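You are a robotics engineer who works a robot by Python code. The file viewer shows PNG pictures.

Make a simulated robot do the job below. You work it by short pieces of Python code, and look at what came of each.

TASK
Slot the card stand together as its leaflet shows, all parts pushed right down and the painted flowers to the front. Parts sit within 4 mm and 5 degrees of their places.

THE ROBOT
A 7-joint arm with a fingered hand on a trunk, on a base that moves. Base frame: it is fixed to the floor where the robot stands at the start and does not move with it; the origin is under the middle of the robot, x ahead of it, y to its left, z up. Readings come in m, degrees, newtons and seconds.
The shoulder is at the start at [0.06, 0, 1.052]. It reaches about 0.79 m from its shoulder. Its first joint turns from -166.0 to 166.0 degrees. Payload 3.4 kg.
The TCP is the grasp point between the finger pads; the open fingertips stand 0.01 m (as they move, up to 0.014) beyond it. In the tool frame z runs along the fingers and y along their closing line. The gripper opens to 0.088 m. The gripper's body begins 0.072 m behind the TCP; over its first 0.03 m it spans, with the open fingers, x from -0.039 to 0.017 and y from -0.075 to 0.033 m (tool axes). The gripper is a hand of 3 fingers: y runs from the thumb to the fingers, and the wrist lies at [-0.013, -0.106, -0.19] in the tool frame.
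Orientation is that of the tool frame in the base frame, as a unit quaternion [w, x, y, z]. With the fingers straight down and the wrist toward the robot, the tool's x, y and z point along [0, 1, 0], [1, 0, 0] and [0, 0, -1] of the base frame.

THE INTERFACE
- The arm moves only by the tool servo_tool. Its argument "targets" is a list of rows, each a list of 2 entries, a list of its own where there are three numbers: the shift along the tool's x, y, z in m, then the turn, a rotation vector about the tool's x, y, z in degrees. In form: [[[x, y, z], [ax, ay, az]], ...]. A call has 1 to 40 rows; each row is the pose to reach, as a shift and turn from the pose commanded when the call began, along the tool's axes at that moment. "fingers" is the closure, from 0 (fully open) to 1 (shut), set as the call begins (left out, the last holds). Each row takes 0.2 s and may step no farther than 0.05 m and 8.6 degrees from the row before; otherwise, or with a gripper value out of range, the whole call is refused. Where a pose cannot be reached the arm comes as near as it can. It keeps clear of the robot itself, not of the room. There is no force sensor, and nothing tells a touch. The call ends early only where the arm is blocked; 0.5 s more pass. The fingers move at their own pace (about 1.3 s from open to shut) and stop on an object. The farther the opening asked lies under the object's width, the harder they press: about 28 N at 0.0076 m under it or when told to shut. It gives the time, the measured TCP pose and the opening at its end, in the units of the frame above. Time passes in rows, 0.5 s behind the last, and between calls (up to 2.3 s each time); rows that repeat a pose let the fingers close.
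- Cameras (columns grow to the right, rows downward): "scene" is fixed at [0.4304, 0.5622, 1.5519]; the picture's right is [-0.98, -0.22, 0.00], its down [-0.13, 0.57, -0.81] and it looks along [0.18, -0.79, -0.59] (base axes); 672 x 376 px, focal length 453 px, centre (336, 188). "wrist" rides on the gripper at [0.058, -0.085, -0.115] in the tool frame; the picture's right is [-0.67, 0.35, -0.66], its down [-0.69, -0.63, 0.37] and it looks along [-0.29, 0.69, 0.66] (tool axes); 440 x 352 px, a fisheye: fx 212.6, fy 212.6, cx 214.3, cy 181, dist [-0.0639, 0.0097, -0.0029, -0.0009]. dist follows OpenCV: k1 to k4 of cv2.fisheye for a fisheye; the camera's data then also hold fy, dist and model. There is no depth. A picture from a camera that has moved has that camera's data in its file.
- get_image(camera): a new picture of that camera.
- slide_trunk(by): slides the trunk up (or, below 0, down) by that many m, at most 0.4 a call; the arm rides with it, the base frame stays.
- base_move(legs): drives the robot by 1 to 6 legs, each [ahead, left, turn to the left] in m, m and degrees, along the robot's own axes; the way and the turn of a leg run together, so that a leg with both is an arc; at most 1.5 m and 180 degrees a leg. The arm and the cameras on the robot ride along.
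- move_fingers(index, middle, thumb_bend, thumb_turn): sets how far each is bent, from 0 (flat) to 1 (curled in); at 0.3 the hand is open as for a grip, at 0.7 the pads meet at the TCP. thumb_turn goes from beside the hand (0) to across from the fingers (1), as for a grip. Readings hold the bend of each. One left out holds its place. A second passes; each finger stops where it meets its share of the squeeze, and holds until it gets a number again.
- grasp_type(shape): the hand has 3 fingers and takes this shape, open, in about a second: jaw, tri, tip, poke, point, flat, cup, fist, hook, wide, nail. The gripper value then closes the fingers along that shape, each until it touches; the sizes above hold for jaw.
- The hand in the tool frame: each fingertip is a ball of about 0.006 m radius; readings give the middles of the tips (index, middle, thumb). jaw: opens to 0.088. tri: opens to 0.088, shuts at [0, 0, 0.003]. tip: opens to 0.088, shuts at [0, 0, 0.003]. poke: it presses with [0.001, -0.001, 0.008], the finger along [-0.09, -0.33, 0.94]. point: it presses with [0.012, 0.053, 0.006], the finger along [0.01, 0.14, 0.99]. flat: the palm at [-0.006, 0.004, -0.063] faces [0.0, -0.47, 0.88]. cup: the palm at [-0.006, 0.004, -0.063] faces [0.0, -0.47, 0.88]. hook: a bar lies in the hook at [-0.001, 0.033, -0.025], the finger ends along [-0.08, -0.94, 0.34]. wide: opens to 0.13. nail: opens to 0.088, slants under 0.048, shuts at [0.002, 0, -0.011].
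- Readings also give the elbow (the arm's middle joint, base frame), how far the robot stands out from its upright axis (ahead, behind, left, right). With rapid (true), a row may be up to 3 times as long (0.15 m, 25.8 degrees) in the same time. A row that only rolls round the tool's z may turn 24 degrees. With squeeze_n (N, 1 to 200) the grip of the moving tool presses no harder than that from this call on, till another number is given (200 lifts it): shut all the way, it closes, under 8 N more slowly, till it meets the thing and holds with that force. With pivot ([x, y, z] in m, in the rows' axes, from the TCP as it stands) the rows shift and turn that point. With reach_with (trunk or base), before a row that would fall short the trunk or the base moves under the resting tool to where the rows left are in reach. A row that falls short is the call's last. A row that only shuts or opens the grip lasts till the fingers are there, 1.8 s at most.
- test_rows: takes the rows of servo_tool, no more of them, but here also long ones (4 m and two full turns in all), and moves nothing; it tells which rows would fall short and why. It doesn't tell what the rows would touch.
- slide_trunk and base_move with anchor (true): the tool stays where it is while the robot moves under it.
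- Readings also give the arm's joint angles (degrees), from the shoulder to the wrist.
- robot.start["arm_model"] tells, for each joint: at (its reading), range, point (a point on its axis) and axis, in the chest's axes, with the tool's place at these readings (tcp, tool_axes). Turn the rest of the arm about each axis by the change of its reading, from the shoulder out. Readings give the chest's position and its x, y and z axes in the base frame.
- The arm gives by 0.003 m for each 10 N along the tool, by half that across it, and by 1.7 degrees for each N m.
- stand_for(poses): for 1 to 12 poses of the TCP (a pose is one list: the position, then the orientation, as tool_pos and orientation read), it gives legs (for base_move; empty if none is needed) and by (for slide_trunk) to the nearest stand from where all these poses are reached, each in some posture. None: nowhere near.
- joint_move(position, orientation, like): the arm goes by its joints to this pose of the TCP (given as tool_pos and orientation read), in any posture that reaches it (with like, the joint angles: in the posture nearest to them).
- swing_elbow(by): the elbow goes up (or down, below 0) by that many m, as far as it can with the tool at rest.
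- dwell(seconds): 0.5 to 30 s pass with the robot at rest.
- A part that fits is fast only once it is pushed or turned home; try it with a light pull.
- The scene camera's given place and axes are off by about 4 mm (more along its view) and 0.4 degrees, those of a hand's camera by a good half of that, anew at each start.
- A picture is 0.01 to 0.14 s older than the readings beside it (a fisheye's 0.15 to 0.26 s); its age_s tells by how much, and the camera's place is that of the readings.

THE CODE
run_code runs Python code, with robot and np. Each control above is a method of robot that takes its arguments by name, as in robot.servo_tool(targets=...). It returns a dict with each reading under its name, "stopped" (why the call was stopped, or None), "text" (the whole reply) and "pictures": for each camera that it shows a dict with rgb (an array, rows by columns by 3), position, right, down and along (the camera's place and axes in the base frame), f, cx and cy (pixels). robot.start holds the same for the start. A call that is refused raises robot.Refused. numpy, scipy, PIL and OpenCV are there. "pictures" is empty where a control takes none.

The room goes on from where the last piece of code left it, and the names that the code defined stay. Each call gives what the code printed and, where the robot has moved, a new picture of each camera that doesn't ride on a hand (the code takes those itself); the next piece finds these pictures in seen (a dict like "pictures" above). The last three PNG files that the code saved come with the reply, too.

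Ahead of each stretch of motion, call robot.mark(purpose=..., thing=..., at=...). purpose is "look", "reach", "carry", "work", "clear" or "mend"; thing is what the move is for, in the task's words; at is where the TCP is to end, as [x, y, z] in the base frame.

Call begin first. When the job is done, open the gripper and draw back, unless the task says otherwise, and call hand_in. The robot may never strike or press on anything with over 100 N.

Request:
begin()

```text
The code runs in /workdir/runs/start0.
time_s: 0.0
tool_pos: [0.2209, -0.3377, 1.1418]
orientation: [0.0, 0.707, 0.707, 0.0]
opening: 0.0874
shape: jaw
bend: [0.3, 0.3, 0.3, 0.97]
fingertips: [[0.0047, 0.0488, 0.0021], [-0.0092, 0.0497, 0.0027], [-0.0001, -0.0505, 0.0007]]
joint angles: [72.9, 1.9, -8.3, 90.5, 37.1, 82.9, -84.4]
elbow: [0.0665, -0.041, 1.3103]
trunk travel left (down, up): [-0.525, 0.065]
robot x, y, heading: [-0.0029, -0.0015, -0.2]
stands out: [0.284, 0.245, 0.239, 0.389]
chest position: [-0.0003, 0.0008, 1.0517]
chest axes: [[1.0, 0.0, 0.0008], [0.0, 1.0, 0.0], [-0.0008, 0.0, 1.0]]
at 0 s; pictures: scene
```

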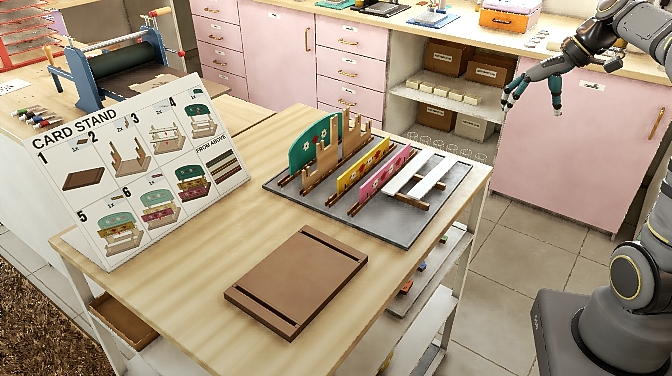

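```python
from PIL import Image
import cv2, json
print(robot.start.keys())
p=robot.start['pictures']['scene']
print({k:v for k,v in p.items() if k!='rgb'})
print(robot.start['arm_model'])
im=Image.fromarray(p['rgb'])
im.crop((10,60,270,290)).resize((1300,1150),Image.LANCZOS).save('leaf.png')
im.crop((250,90,490,260)).resize((1440,1020),Image.LANCZOS).save('rack.png')
im.crop((205,205,385,355)).resize((1260,1050),Image.LANCZOS).save('base.png')
```

```text
dict_keys(['stopped', 'text', 'time_s', 'tool_pos', 'orientation', 'opening', 'shape', 'bend', 'fingertips', 'joint angles', 'elbow', 'trunk travel left (down, up)', 'robot x, y, heading', 'stands out', 'chest position', 'chest axes', 'pictures', 'arm_model'])
{'position': array([0.4304, 0.5622, 1.5519]), 'right': array([-0.9757, -0.2189,  0.    ]), 'down': array([-0.1283,  0.572 , -0.8102]), 'along': array([ 0.1774, -0.7905, -0.5862]), 'f': 452.9, 'cx': 336.0, 'cy': 188.0, 'age_s': 0.095}
{'at': [72.94, 1.9, -8.34, 90.49, 37.11, 82.86, -84.44], 'range': [[-164.0, 164.0], [-84.0, 118.0], [-147.0, 147.0], [2.0, 147.0], [-164.0, 164.0], [-115.0, 115.0], [-172.0, 172.0]], 'point': [[0.0607, 0.0, -0.1532], [0.0608, 0.0, 0.0003], [0.0617, -0.0025, 0.0784], [0.0688, -0.0422, 0.2594], [0.0842, -0.1417, 0.2895], [0.1162, -0.3503, 0.2807], [0.1583, -0.3503, 0.2248]], 'axis': [[-0.0008, 0.0, -1.0], [0.956, 0.2933, -0.0008], [0.0105, -0.0318, 0.9994], [0.9884, 0.1517, -0.0056], [0.1513, -0.9876, -0.0415], [0.7954, 0.0967, 0.5984], [0.6012, -0.0002, -0.7991]], 'slides': [False, False, False, False, False, False, False], 'tcp': [0.2219, -0.3377, 0.0908], 'tool_axes': [[0.0003, 1.0, -0.0001], [1.0, -0.0003, -0.0008], [-0.0008, -0.0001, -1.0]]}
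at 0 s; pictures: leaf.png, rack.png, base.png
```

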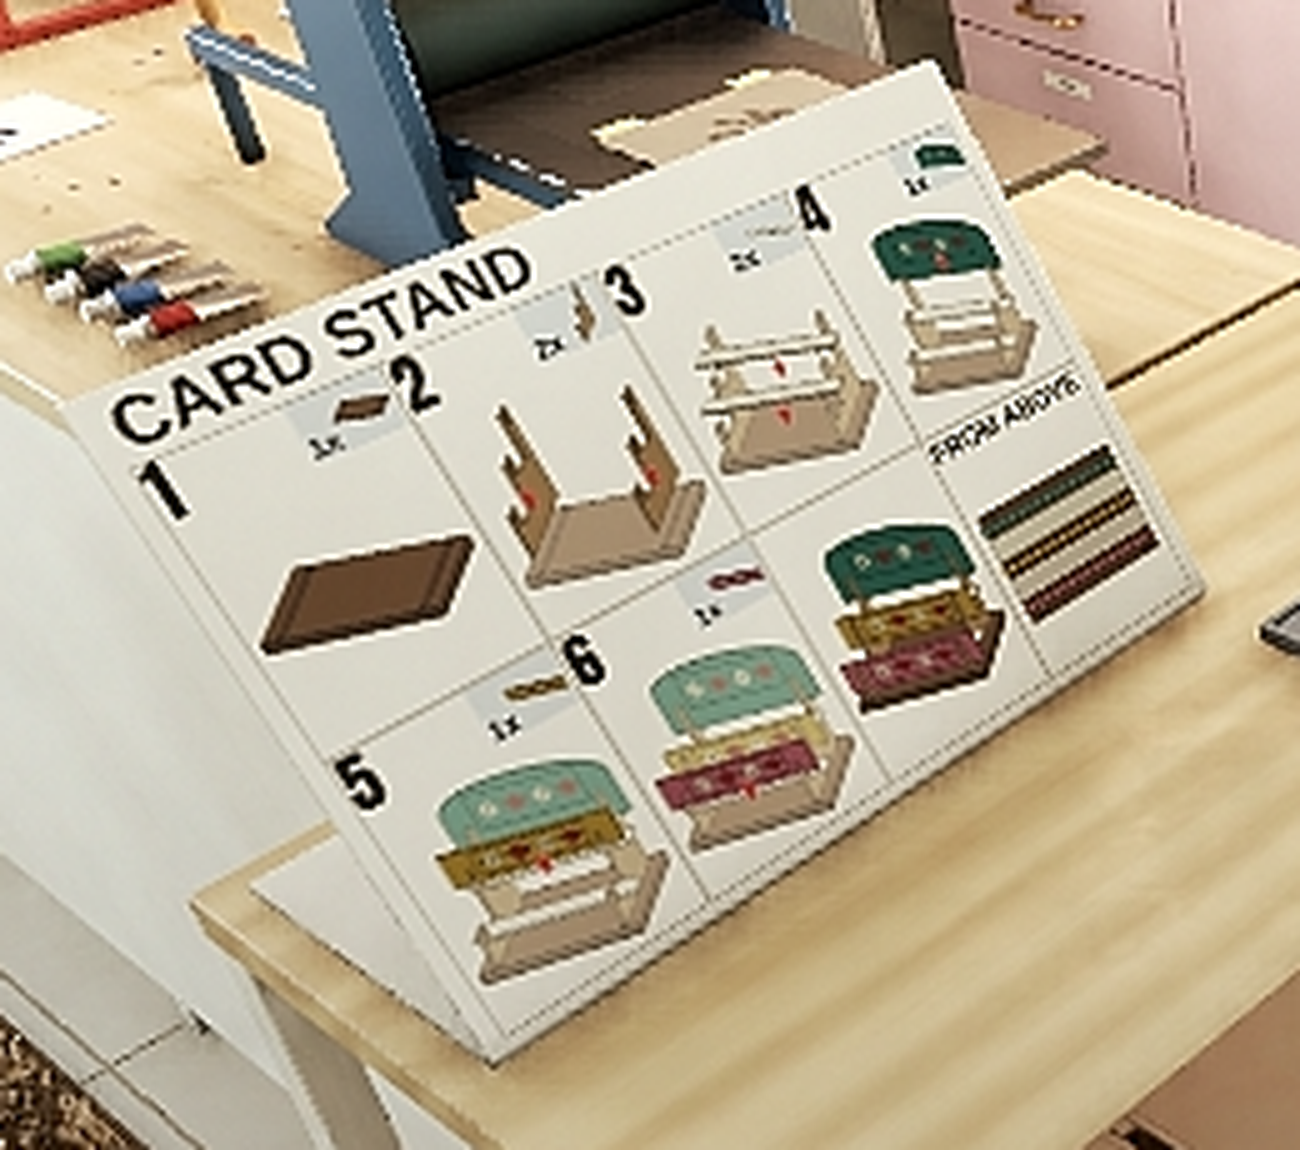

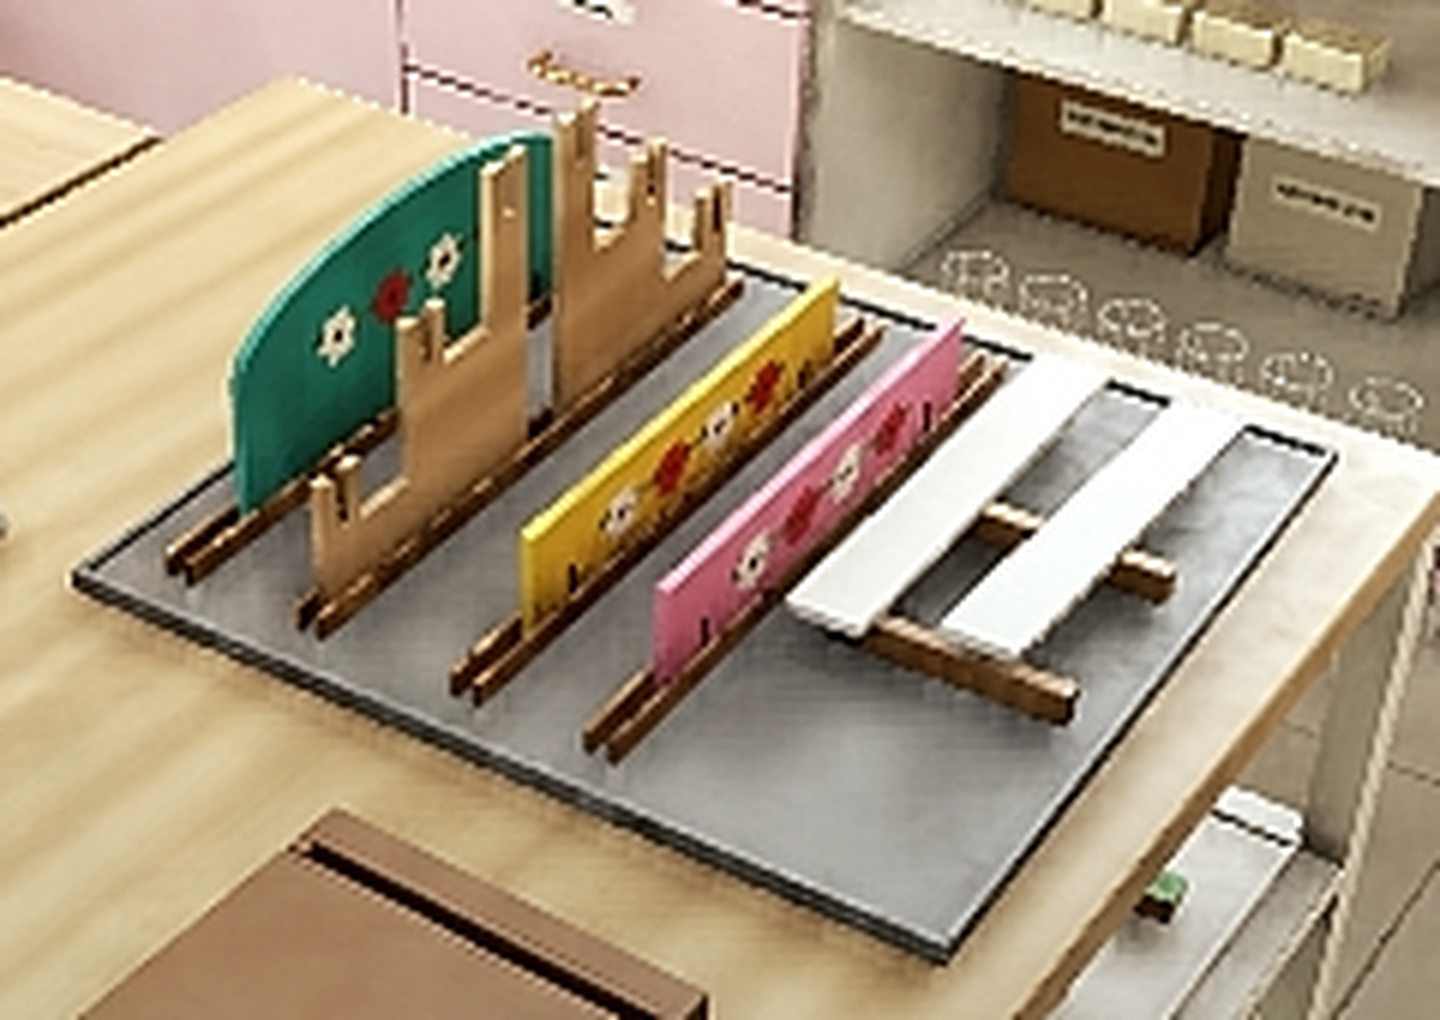

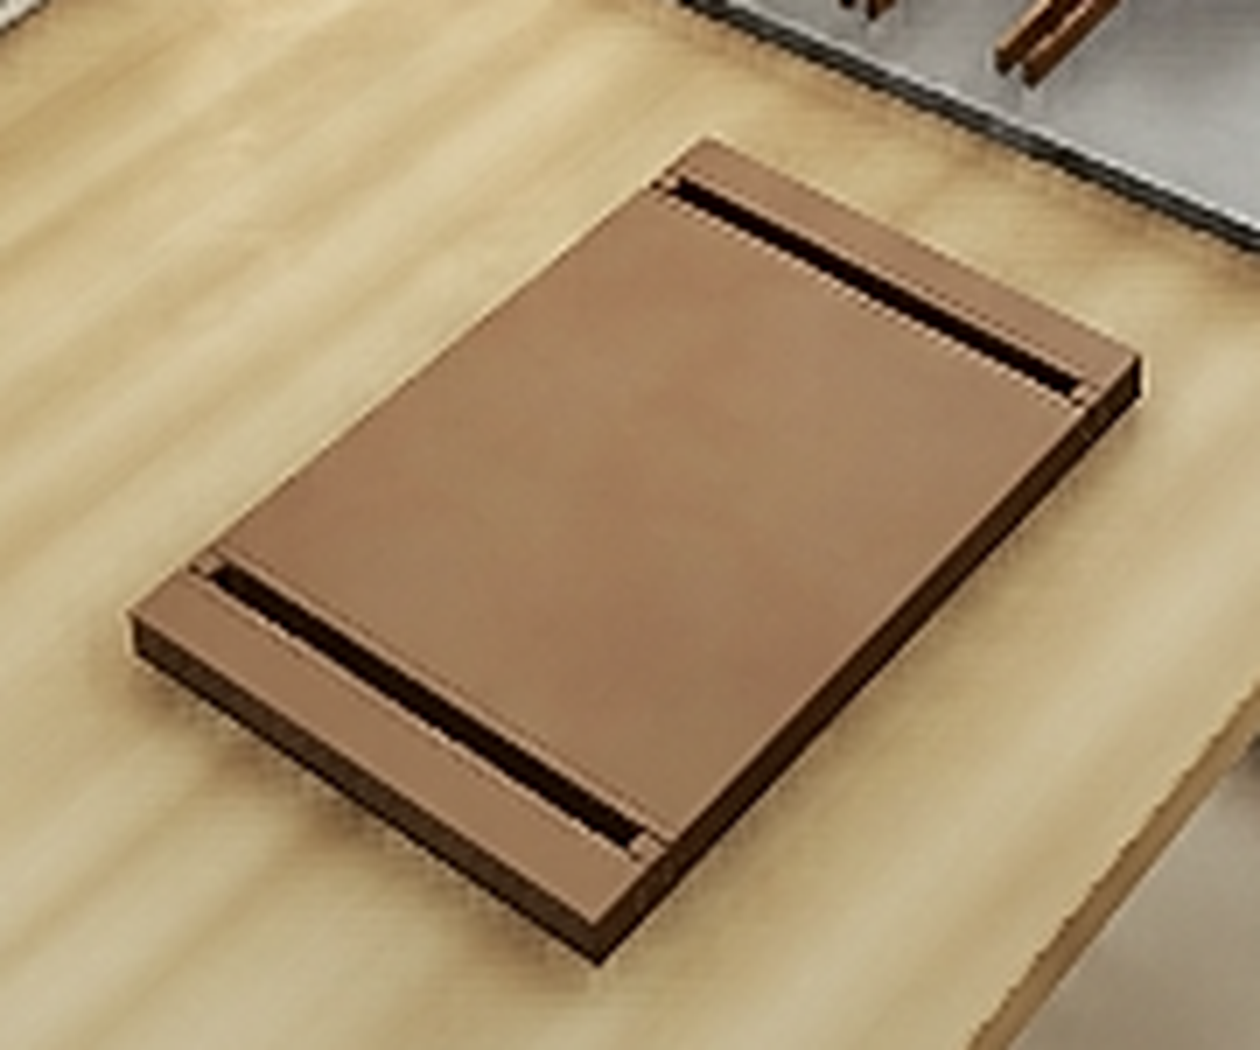

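```python
r=robot.get_image(camera='wrist')
w=r['pictures']['wrist']
print({k:v for k,v in w.items() if k!='rgb'})
Image.fromarray(w['rgb']).resize((1320,1056),Image.LANCZOS).save('w.png')
ims=[robot.get_image(camera='scene')['pictures']['scene']['rgb'].astype(float) for i in range(8)]
print(np.std(ims,axis=0).mean())
S0=np.mean(ims,axis=0)
S0u=S0.clip(0,255).astype(np.uint8)
src=np.float32([[62/5+10,402/5+60],[933/5+10,62/5+60],[1207/5+10,592/5+60],[492/5+10,1065/5+60]])-0.5
dst=np.float32([[0,0],[1500,0],[1500,1000],[0,1000]])
H=cv2.getPerspectiveTransform(src,dst)
Image.fromarray(cv2.warpPerspective(S0u,H,(1500,1000),flags=cv2.INTER_CUBIC)).save('leaf.png')
```

```text
{'position': array([ 0.1341, -0.2795,  1.2575]), 'right': array([ 0.349 , -0.6704,  0.6547]), 'down': array([-0.6301, -0.6851, -0.3655]), 'along': array([ 0.6936, -0.285 , -0.6615]), 'f': 212.6, 'cx': 214.3, 'cy': 181.0, 'fy': 212.6, 'dist': array([-0.0639,  0.0097, -0.0029, -0.0009]), 'model': 'fisheye', 'age_s': 0.214}
0.68189915392319
at 0 s; pictures: w.png, leaf.png
```

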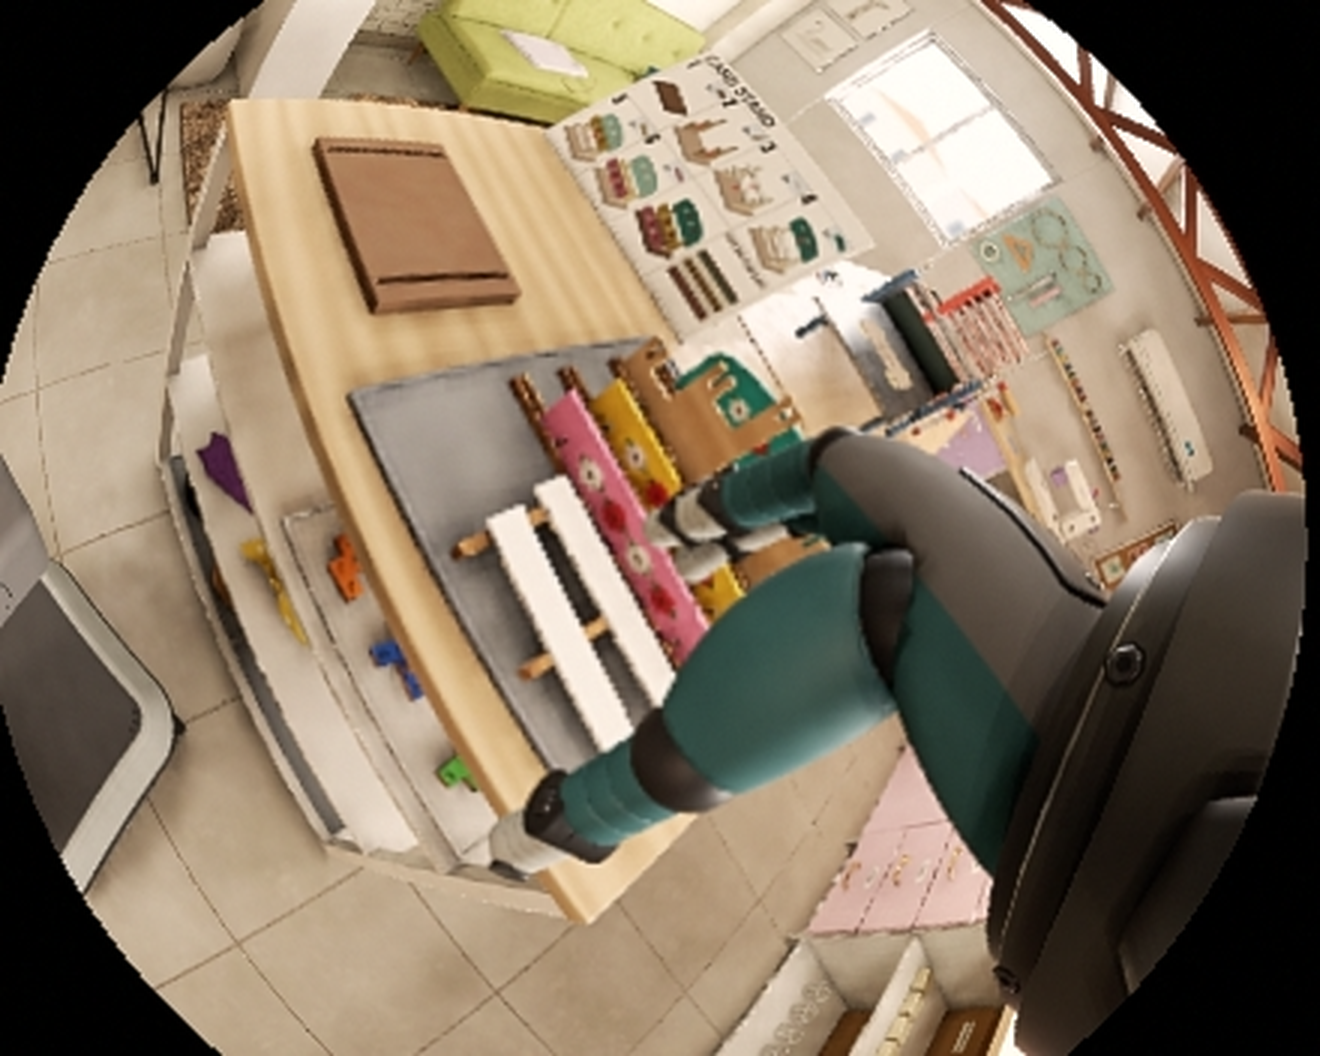

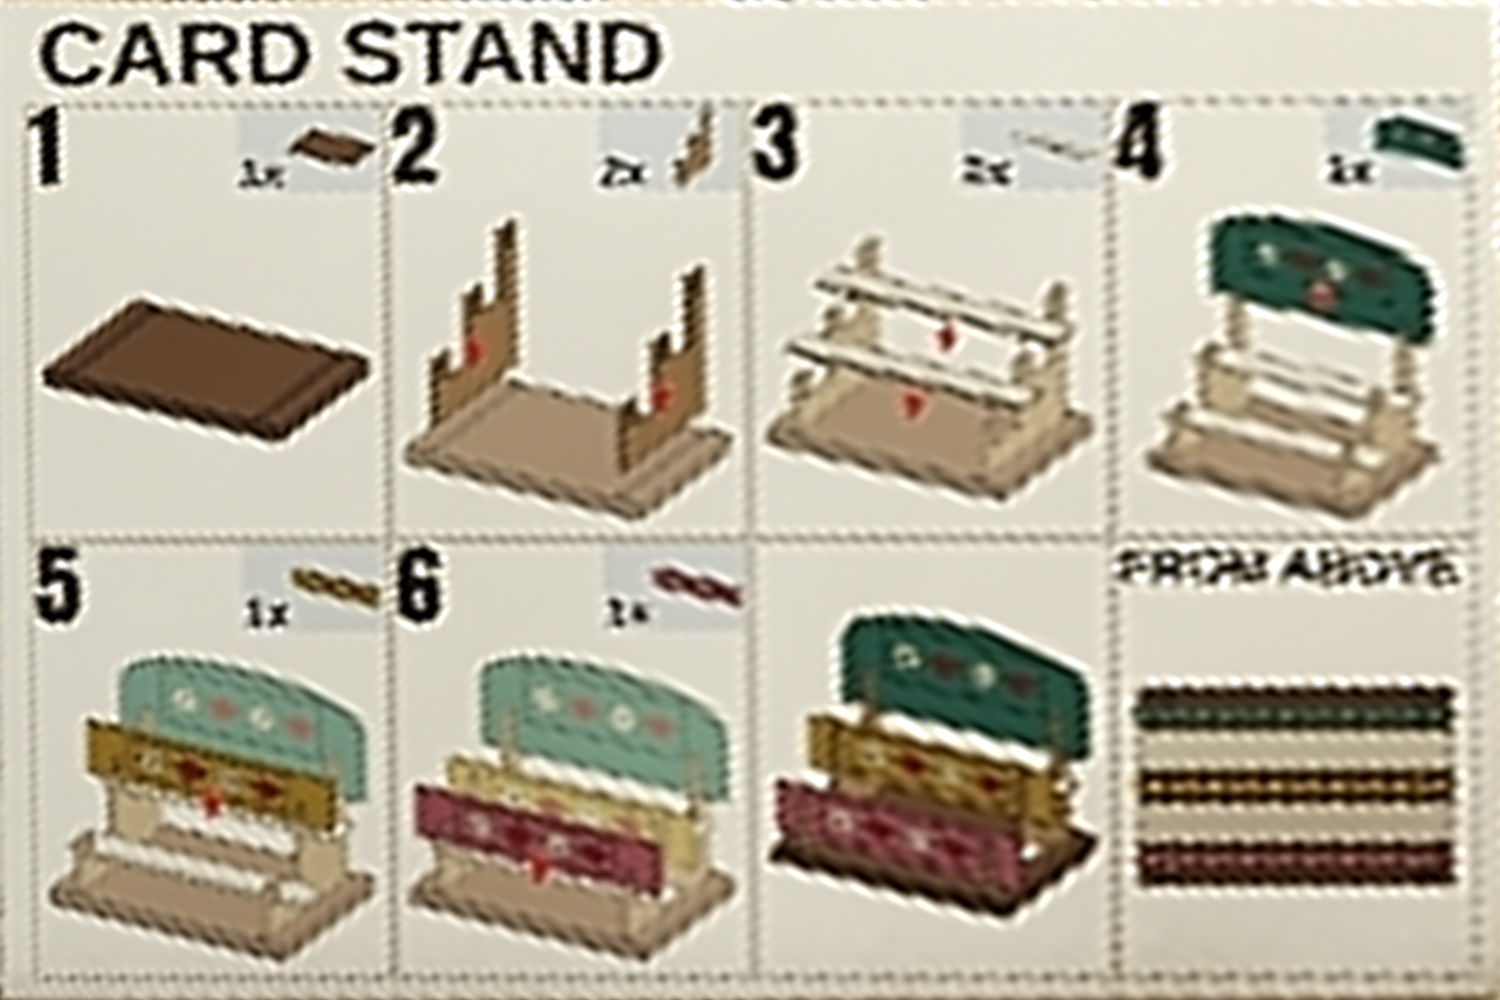

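```python
from scipy.spatial.transform import Rotation as Rot
from scipy.optimize import least_squares
from PIL import ImageDraw
np.set_printoptions(precision=4,suppress=True,linewidth=160)
def camR(c):
    M=np.array([c['right'],c['down'],c['along']],float).T
    U,_,Vt=np.linalg.svd(M); return U@Vt
def proj(c,P):
    P=np.atleast_2d(P); q=(P-c['position'])@camR(c)
    if c.get('model')=='fisheye':
        r=np.hypot(q[:,0],q[:,1]); th=np.arctan2(r,q[:,2]); k=c['dist']
        td=th*(1+k[0]*th**2+k[1]*th**4+k[2]*th**6+k[3]*th**8)
        s=td/np.maximum(r,1e-12)
        return np.c_[c['cx']+c['f']*q[:,0]*s, c['cy']+c['f']*q[:,1]*s]
    return np.c_[c['cx']+c['f']*q[:,0]/q[:,2], c['cy']+c['f']*q[:,1]/q[:,2]]
def ray(c,uv):
    uv=np.atleast_2d(uv).astype(float)
    x=(uv[:,0]-c['cx'])/c['f']; y=(uv[:,1]-c['cy'])/c['f']
    if c.get('model')=='fisheye':
        td=np.hypot(x,y); th=td.copy(); k=c['dist']
        for i in range(20):
            th-= (th*(1+k[0]*th**2+k[1]*th**4+k[2]*th**6+k[3]*th**8)-td)/(1+3*k[0]*th**2+5*k[1]*th**4+7*k[2]*th**6+9*k[3]*th**8)
        s=np.sin(th)/np.maximum(td,1e-12); d=np.c_[x*s,y*s,np.cos(th)]
    else:
        d=np.c_[x,y,np.ones_like(x)]; d/=np.linalg.norm(d,axis=1)[:,None]
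    return d@camR(c).T
def onplane(c,uv,v,ax=2):
    d=ray(c,uv); t=(v-c['position'][ax])/d[:,ax]; return c['position']+d*t[:,None]
def tri(obs):
    A=np.zeros((3,3));b=np.zeros(3)
    for c,uv in obs:
        d=ray(c,uv)[0]; M=np.eye(3)-np.outer(d,d); A+=M; b+=M@c['position']
    P=np.linalg.solve(A,b)
    return P,[ (proj(c,P)[0]-np.array(uv)).round(2) for c,uv in obs]
def avg(cam,n=6):
    ps=[robot.get_image(camera=cam)['pictures'][cam] for i in range(n)]
    c=dict(ps[-1]); c['rgb']=np.mean([p['rgb'].astype(float) for p in ps],axis=0).round().clip(0,255).astype(np.uint8); return c
def zoom(c,box,s,name,pts=None,lines=None,grid=10,gamma=1):
    # continuous pixel coords: pixel i spans [i,i+1]
    rgb=c['rgb']
    if gamma!=1: rgb=(255*(rgb/255.)**gamma).astype(np.uint8)
    im=Image.fromarray(rgb).crop(box).resize(((box[2]-box[0])*s,(box[3]-box[1])*s),Image.BICUBIC)
    d=ImageDraw.Draw(im)
    f=lambda u,v:((u-box[0])*s,(v-box[1])*s)
    if grid:
        for u in range(-(-box[0]//grid)*grid,box[2],grid):
            x,_=f(u,0); d.line([(x,0),(x,8)],fill=(255,0,0)); d.text((x+2,8),str(u),fill=(255,0,0))
        for v in range(-(-box[1]//grid)*grid,box[3],grid):
            _,y=f(0,v); d.line([(0,y),(8,y)],fill=(255,0,0)); d.text((10,y-5),str(v),fill=(255,0,0))
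    if lines is not None:
        for L in lines:
            L=np.array(L,float); 
            Q=np.concatenate([np.linspace(L[i],L[i+1],12) for i in range(len(L)-1)])
            d.line([f(*q) for q in proj(c,Q)],fill=(0,255,255),width=1)
    if pts is not None:
        for q in proj(c,pts):
            x,y=f(*q); d.ellipse([x-3,y-3,x+3,y+3],outline=(255,0,255))
    if name: im.save(name)
    return im
SC=dict(p); SC['rgb']=S0u
W0=avg('wrist')
zoom(W0,(90,30,200,120),12,'a.png')
zoom(W0,(105,100,285,290),7,'b.png')
```

```text
at 0 s; pictures: a.png, b.png
```

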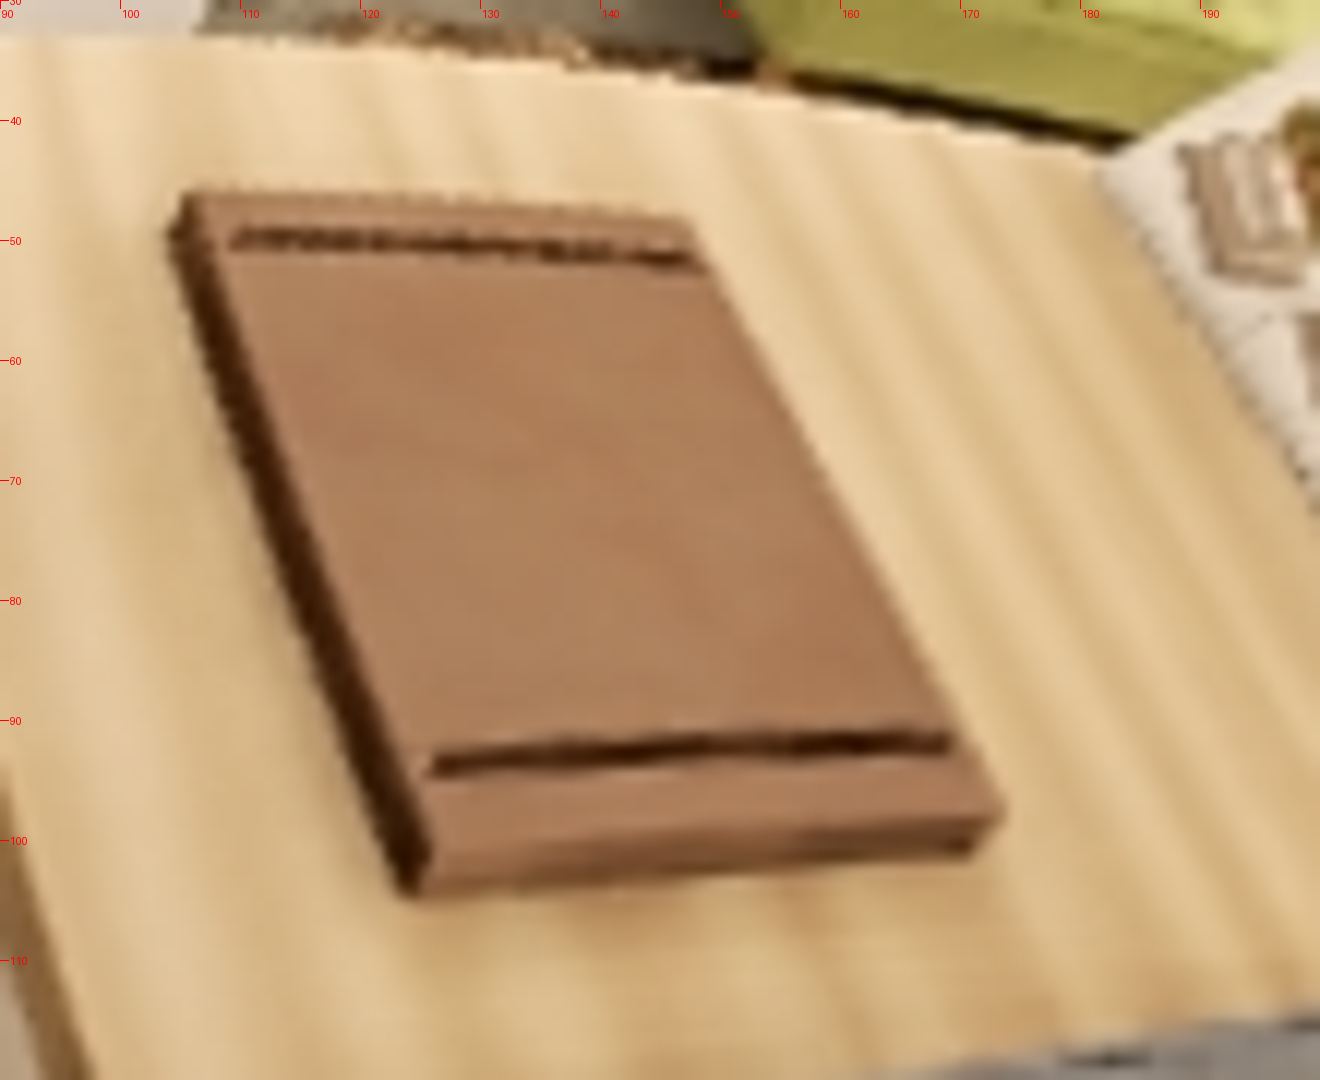

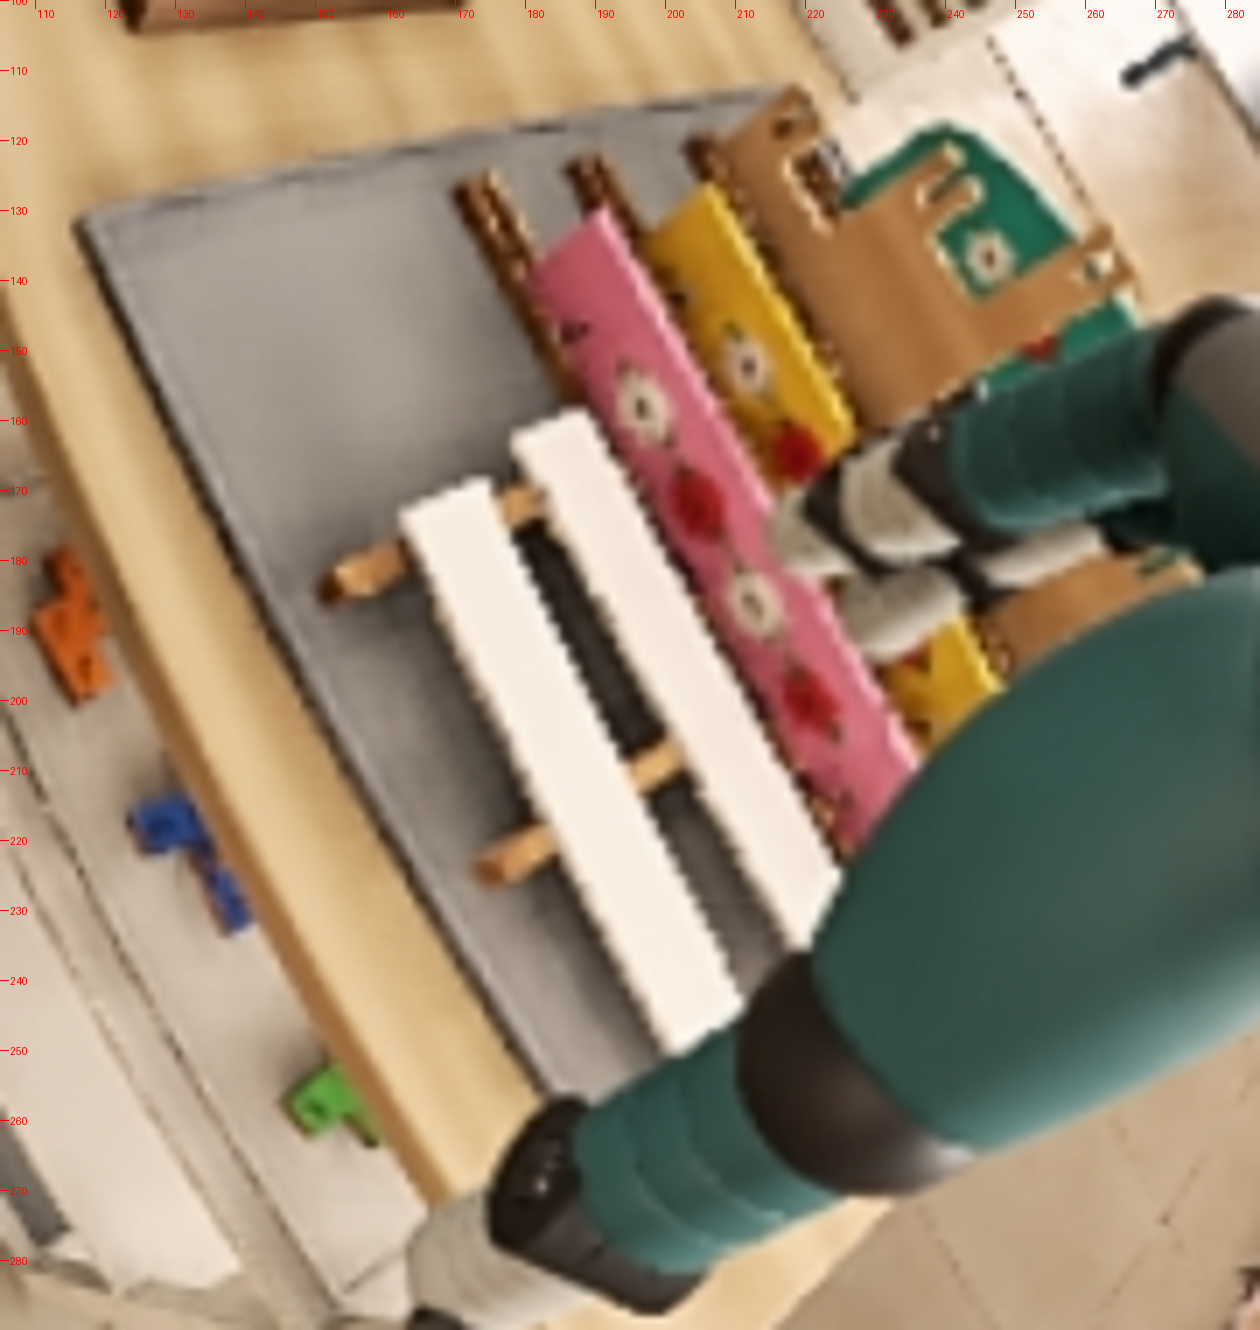

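```python
def bz(x,y): return (205+x/7,205+y/7)
def rz(x,y): return (250+x/6,90+y/6)
def az(x,y): return (90+x/12,30+y/12)
def wz(x,y): return (105+x/7,100+y/7)
M={'base near-left':(bz(597,922),az(190,190)),'base far-left':(bz(131,612),az(690,218)),'base far-right':(bz(706,137),az(1005,812)),'base near-right':(bz(1140,355),az(432,848)),
'tray nl':(rz(945,950),wz(78,222)),
'pink TL':(rz(660,582),wz(603,210)),'yel TL':(rz(527,527),wz(710,186)),
'pink fl1':(rz(752,560),wz(643,405)),'pink fl2':(rz(802,513),wz(697,503)),'pink fl3':(rz(846,472),wz(755,603)),'pink fl4':(rz(890,430),wz(810,703)),
'yel fl1':(rz(621,512),wz(748,365)),'yel fl2':(rz(672,467),wz(795,455)),'green fl1':(rz(336,335),wz(990,258)),
'sh1 a':(rz(1015,652),wz(402,513)),'sh1 b':(rz(940,628),wz(487,478)),'sh2 a':(rz(860,628),wz(512,435)),'sh2 b':(rz(787,600),wz(582,408)),
'sh1 c':(rz(1255,420),wz(675,1055)),'sh1 d':(rz(1180,398),wz(745,1005)),
}
for k,(a,b) in M.items():
    P,e=tri([(SC,a),(W0,b)]); print(k,P,e)
```

```text
base near-left [0.6143 0.1027 0.8754] [array([0.63, 0.83]), array([ 0.53, -0.18])]
base far-left [0.7707 0.034  0.8751] [array([0.24, 0.45]), array([ 0.26, -0.08])]
base far-right [ 0.6696 -0.1939  0.874 ] [array([0.52, 1.01]), array([ 0.81, -0.26])]
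base near-right [ 0.5137 -0.1242  0.8749] [array([0.92, 1.18]), array([ 1.12, -0.4 ])]
tray nl [ 0.4332 -0.1762  0.8638] [array([1.39, 1.5 ]), array([ 1.7 , -0.66])]
pink TL [ 0.5643 -0.3026  0.9191] [array([0.65, 1.33]), array([ 1.31, -0.42])]
yel TL [ 0.6238 -0.3268  0.92  ] [array([0.59, 1.42]), array([ 1.29, -0.4 ])]
pink fl1 [ 0.5357 -0.365   0.8917] [array([0.56, 1.11]), array([ 1.15, -0.38])]
pink fl2 [ 0.5197 -0.4034  0.892 ] [array([0.59, 1.2 ]), array([ 1.27, -0.41])]
pink fl3 [ 0.5059 -0.4434  0.8899] [array([0.45, 0.96]), array([ 1.04, -0.33])]
pink fl4 [ 0.4907 -0.483   0.8889] [array([0.47, 1.04]), array([ 1.14, -0.36])]
yel fl1 [ 0.5967 -0.3897  0.8911] [array([0.37, 0.87]), array([ 0.83, -0.25])]
yel fl2 [ 0.5808 -0.4278  0.891 ] [array([0.5 , 1.22]), array([ 1.19, -0.36])]
green fl1 [ 0.739  -0.4466  0.9287] [array([0.16, 0.6 ]), array([ 0.48, -0.13])]
sh1 a [ 0.4222 -0.323   0.8924] [array([1.07, 1.45]), array([ 1.81, -0.68])]
sh1 b [ 0.4549 -0.3361  0.892 ] [array([0.4 , 0.62]), array([ 0.73, -0.26])]
sh2 a [ 0.4857 -0.3357  0.8849] [array([0.85, 1.38]), array([ 1.54, -0.54])]
sh2 b [ 0.5181 -0.3488  0.8853] [array([0.61, 1.1 ]), array([ 1.17, -0.39])]
sh1 c [ 0.3309 -0.4841  0.9122] [array([1.56, 2.22]), array([ 3.13, -1.22])]
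sh1 d [ 0.3632 -0.5018  0.9081] [array([1.38, 2.25]), array([ 2.97, -1.09])]
at 0 s; pictures: none, as the robot has not moved
```

```python
zoom(SC,(280,100,385,205),12,'a.png')
zoom(SC,(315,130,425,225),12,'b.png')
zoom(SC,(370,140,480,220),12,'c.png',gamma=2.5)
```

```text
at 0 s; pictures: a.png, b.png, c.png
```

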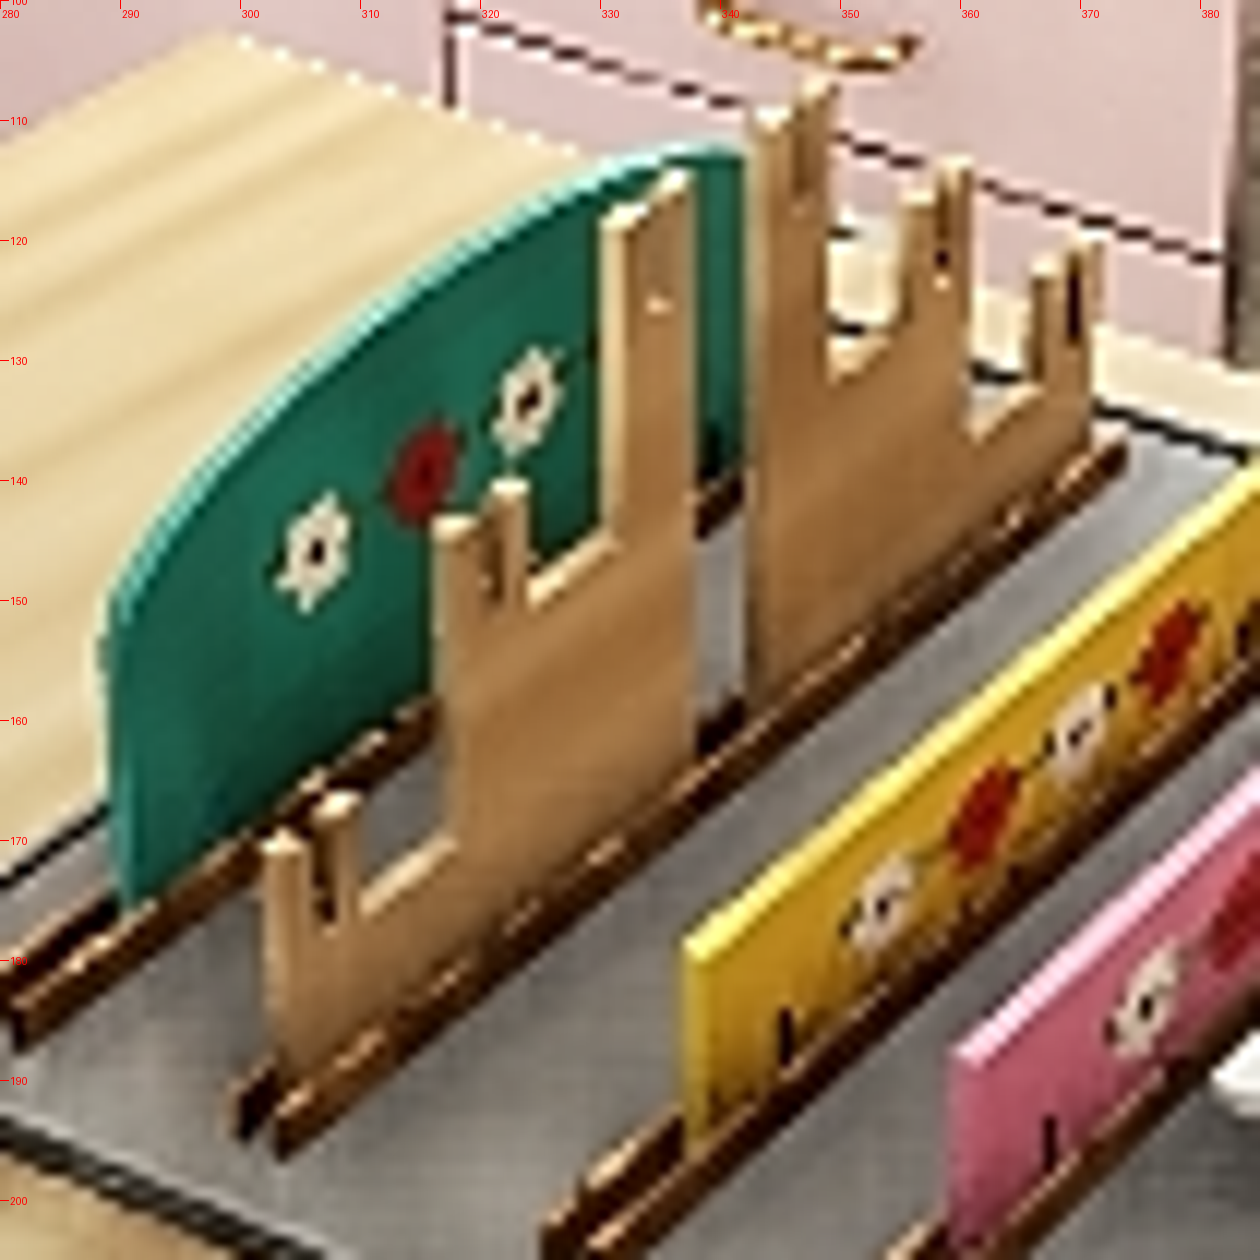

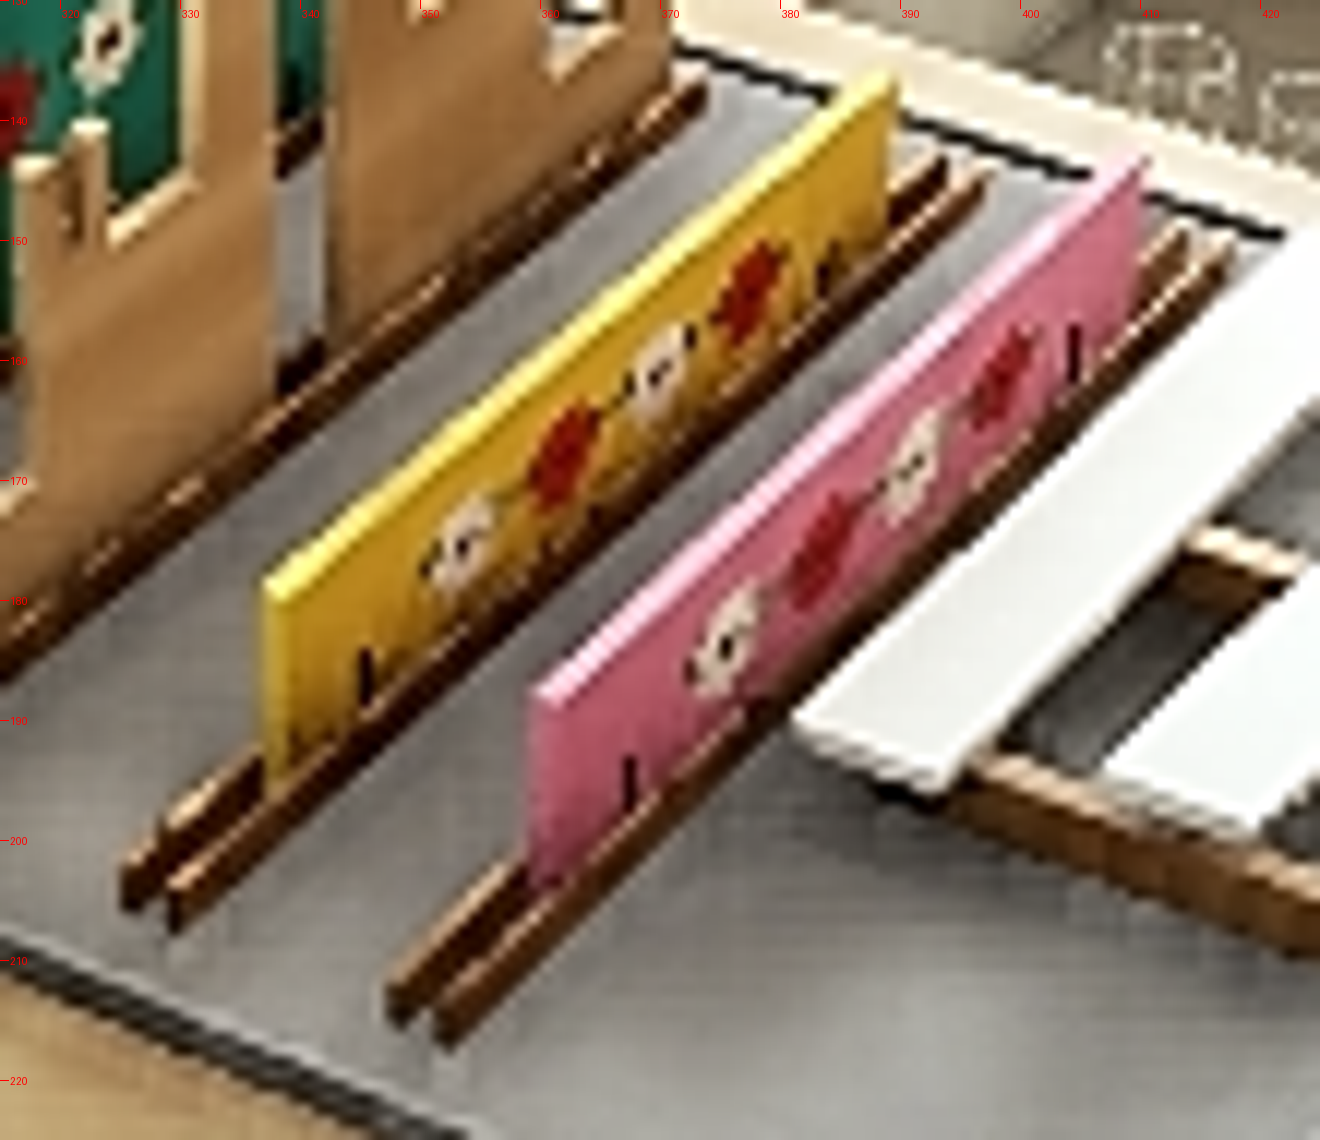

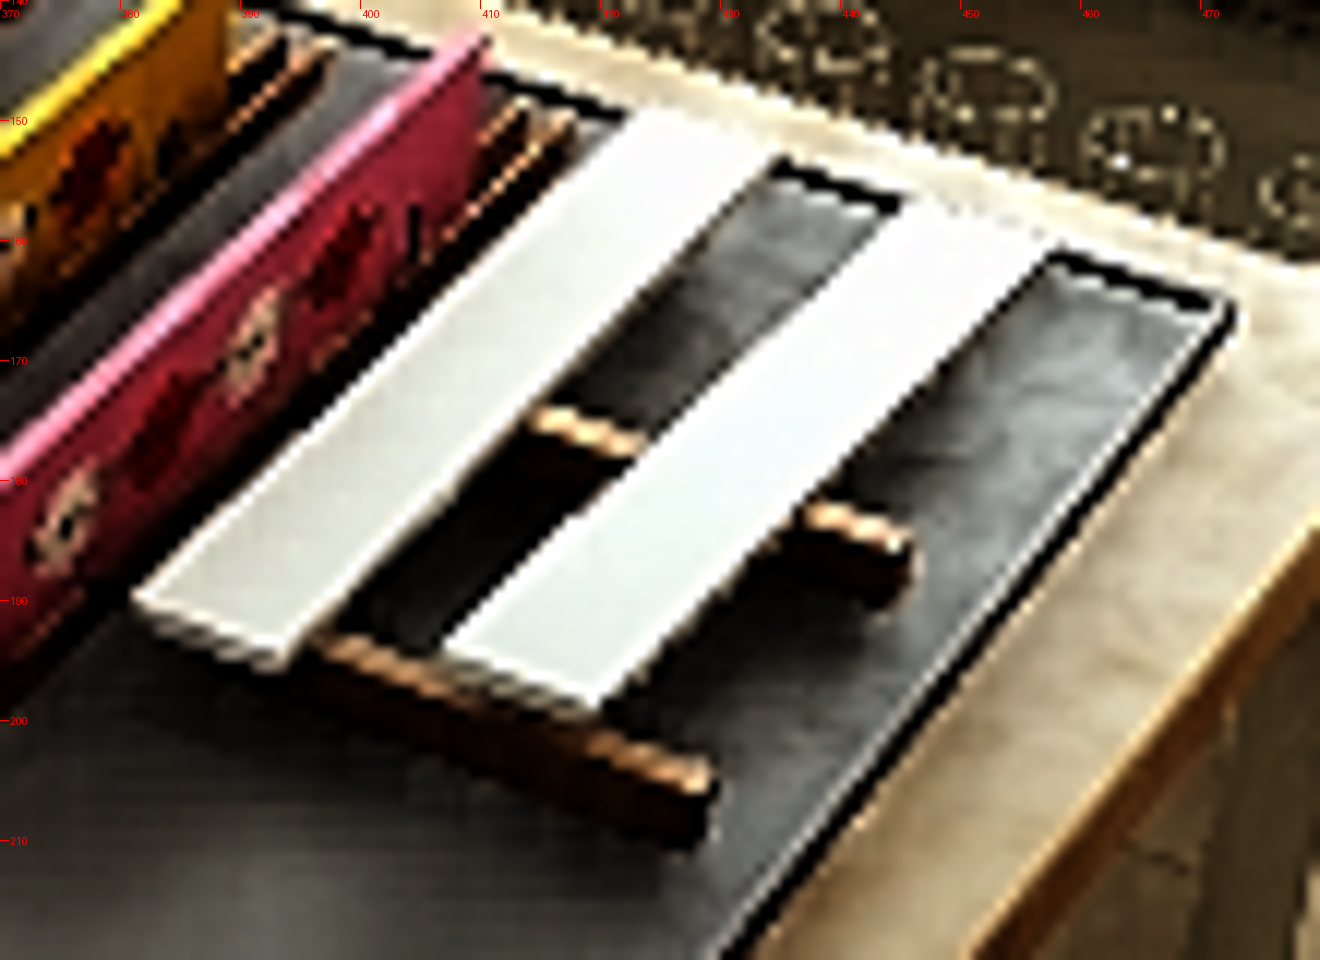

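```python
def a2(x,y): return (280+x/12,100+y/12)
def b2(x,y): return (315+x/12,130+y/12)
def c2(x,y): return (370+x/12,140+y/12)
Py=onplane(SC,[b2(275,592),b2(897,85)],0.919); Pp=onplane(SC,[b2(545,700),b2(1150,163)],0.919)
for P in (Py,Pp):
    d=P[0]-P[1]; print(P,np.linalg.norm(d),np.degrees(np.arctan2(d[1],d[0]))-90)
for q in ([c2(135,595),c2(280,645),c2(785,145),c2(640,103)],[c2(440,642),c2(590,692),c2(1062,238),c2(915,195)]):
    P=onplane(SC,q,0.888); print(P,[np.linalg.norm(P[i]-P[i-1]).round(4) for i in range(4)],[ (np.degrees(np.arctan2(*(P[a]-P[b])[1::-1]))-90).round(1) for a,b in((0,3),(1,2))])
T=onplane(SC,[rz(72,572),rz(945,945),rz(1337,452)],0.866); print(T,np.degrees(np.arctan2(*(T[0]-T[1])[1::-1])),np.degrees(np.arctan2(*(T[1]-T[2])[1::-1]))-90)
print('bars',onplane(SC,[c2(700,775),c2(895,530)],0.882))
for k,(a,b) in {'A low':(a2(285,845),wz(797,90)),'A mid1':(a2(455,522),wz(947,150)),'A mid2':(a2(510,487),wz(968,187)),'A tall1':(a2(622,212),wz(1107,230)),'A tall2':(a2(678,178),wz(1130,275)),'A notch':(a2(617,548),wz(980,297))}.items():
    print(k,*tri([(SC,a),(W0,b)]))
```

```text
[[ 0.6253 -0.3276  0.919 ]
 [ 0.5276 -0.5637  0.919 ]] 0.2554828393819299 -22.484088799570785
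[[ 0.5649 -0.3027  0.919 ]
 [ 0.4663 -0.5403  0.919 ]] 0.2572826271495209 -22.53021978098566
[[ 0.5199 -0.3512  0.888 ]
 [ 0.4885 -0.3404  0.888 ]
 [ 0.3965 -0.5621  0.888 ]
 [ 0.4309 -0.5739  0.888 ]] [np.float64(0.2399), np.float64(0.0332), np.float64(0.24), np.float64(0.0364)] [np.float64(-21.8), np.float64(-22.5)]
[[ 0.4567 -0.3486  0.888 ]
 [ 0.4254 -0.3382  0.888 ]
 [ 0.3331 -0.5347  0.888 ]
 [ 0.3663 -0.5463  0.888 ]] [np.float64(0.2173), np.float64(0.0329), np.float64(0.2171), np.float64(0.0351)] [np.float64(-24.6), np.float64(-25.2)]
[[ 0.8286 -0.3321  0.866 ]
 [ 0.4368 -0.1804  0.866 ]
 [ 0.2909 -0.5506  0.866 ]] -21.165981201829894 -21.516947049525555
bars [[ 0.4019 -0.3234  0.882 ]
 [ 0.3663 -0.4182  0.882 ]]
A low [ 0.7098 -0.3257  0.9301] [array([0.48, 1.38]), array([ 1.11, -0.33])]
A mid1 [ 0.6879 -0.3832  0.977 ] [array([0.32, 1.21]), array([ 1.01, -0.28])]
A mid2 [ 0.6803 -0.3998  0.9769] [array([0.32, 1.22]), array([ 1.04, -0.28])]
A tall1 [ 0.6663 -0.4436  1.0205] [array([0.24, 1.29]), array([ 1.11, -0.28])]
A tall2 [ 0.6583 -0.4625  1.0197] [array([0.25, 1.4 ]), array([ 1.22, -0.3 ])]
A notch [ 0.6676 -0.4379  0.9476] [array([-0.2 , -0.76]), array([-0.66,  0.17])]
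at 0 s; pictures: none, as the robot has not moved
```

```python
E=onplane(SC,[(493,166),(316,374),(300,103),(49,239)],0.86); print(E)
for z in (0.15,0.2,0.25,0.3):
    print(z,onplane(SC,[(541,289),(535,340)],z),onplane(W0,[(58.5,238),(28,297),(17,187)],z))
AM=robot.start['arm_model']
q0=np.array(AM['at']); PT=np.array(AM['point']); AX=np.array(AM['axis']); AX/=np.linalg.norm(AX,axis=1)[:,None]
TA=np.array(AM['tool_axes']).T; RNG=np.array(AM['range'])
def fk(q):
    R=np.eye(3); t=np.zeros(3); pts=[]
    for i in range(7):
        pts.append(R@PT[i]+t)
        Ri=Rot.from_rotvec(AX[i]*np.radians(q[i]-q0[i])).as_matrix()
        t=t+R@(PT[i]-Ri@PT[i]); R=R@Ri
    return R@np.array(AM['tcp'])+t, R@TA, np.array(pts)
def Rz(a): return Rot.from_euler('z',a,degrees=True).as_matrix()
R0=np.array([[0,1,0],[1,0,0],[0,0,-1.]]).T
def Rt(yaw): return Rz(yaw)@R0
def quat(R):
    x,y,z,w=Rot.from_matrix(R).as_quat(); return [w,x,y,z]
def q2R(q): return Rot.from_quat([q[1],q[2],q[3],q[0]]).as_matrix()
def ik(P,R,stand,qi):
    x,y,h,z=stand
    Pc=Rz(-h)@(np.array(P)-[x,y,z]); Rc=Rz(-h)@R
    def f(q):
        p,Rr,_=fk(q); return np.r_[(p-Pc)*1000,Rot.from_matrix(Rr@Rc.T).as_rotvec()*300,(q-qi)*0.01]
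    s=least_squares(f,np.clip(qi,RNG[:,0]+1,RNG[:,1]-1),bounds=(RNG[:,0],RNG[:,1]))
    return s.x,np.linalg.norm(s.fun[:6])
print(fk(q0)[2], np.linalg.norm(PT[3]-PT[1]), np.linalg.norm(PT[5]-PT[3]))
poses={'A':([0.684,-0.392,0.95],-21.5),'B':([0.62,-0.555,0.95],-21.5),'green':([0.715,-0.505,0.96],-21.5),'greenup':([0.715,-0.505,1.05],-21.5),'sh1':([0.395,-0.44,0.885],-22),'pink':([0.515,-0.42,0.9],-22),
'slotL':([0.683,0.046,0.95],66),'slotR':([0.601,-0.137,0.95],-114),'back':([0.70,-0.07,1.12],-24),'front':([0.585,-0.02,0.94],-24)}
r=robot.stand_for(poses=[list(P)+quat(Rt(y)) for P,y in poses.values()]); print(r['text'])
```

```text
[[ 0.2347 -0.5692  0.86  ]
 [ 0.5567  0.1511  0.86  ]
 [ 0.8751 -0.841   0.86  ]
 [ 1.2284 -0.0377  0.86  ]]
0.15 [[-0.105  -0.8309  0.15  ]
 [-0.0506 -0.5728  0.15  ]] [[ 0.226  -0.1791  0.15  ]
 [-0.1612 -0.2113  0.15  ]
 [ 0.2277  0.1809  0.15  ]]
0.2 [[-0.0859 -0.7812  0.2   ]
 [-0.0334 -0.5323  0.2   ]] [[ 0.2218 -0.1837  0.2   ]
 [-0.1479 -0.2144  0.2   ]
 [ 0.2235  0.1601  0.2   ]]
0.25 [[-0.0668 -0.7315  0.25  ]
 [-0.0163 -0.4918  0.25  ]] [[ 0.2177 -0.1882  0.25  ]
 [-0.1345 -0.2174  0.25  ]
 [ 0.2193  0.1393  0.25  ]]
0.3 [[-0.0477 -0.6818  0.3   ]
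 [ 0.0009 -0.4514  0.3   ]] [[ 0.2135 -0.1927  0.3   ]
 [-0.1212 -0.2205  0.3   ]
 [ 0.215   0.1185  0.3   ]]
[[ 0.0607  0.     -0.1532]
 [ 0.0608  0.      0.0003]
 [ 0.0617 -0.0025  0.0784]
 [ 0.0688 -0.0422  0.2594]
 [ 0.0842 -0.1417  0.2895]
 [ 0.1162 -0.3503  0.2807]
 [ 0.1583 -0.3503  0.2248]] 0.26263596478776474 0.3124516922661805
legs: None
by: None
at 0 s; pictures: scene
```

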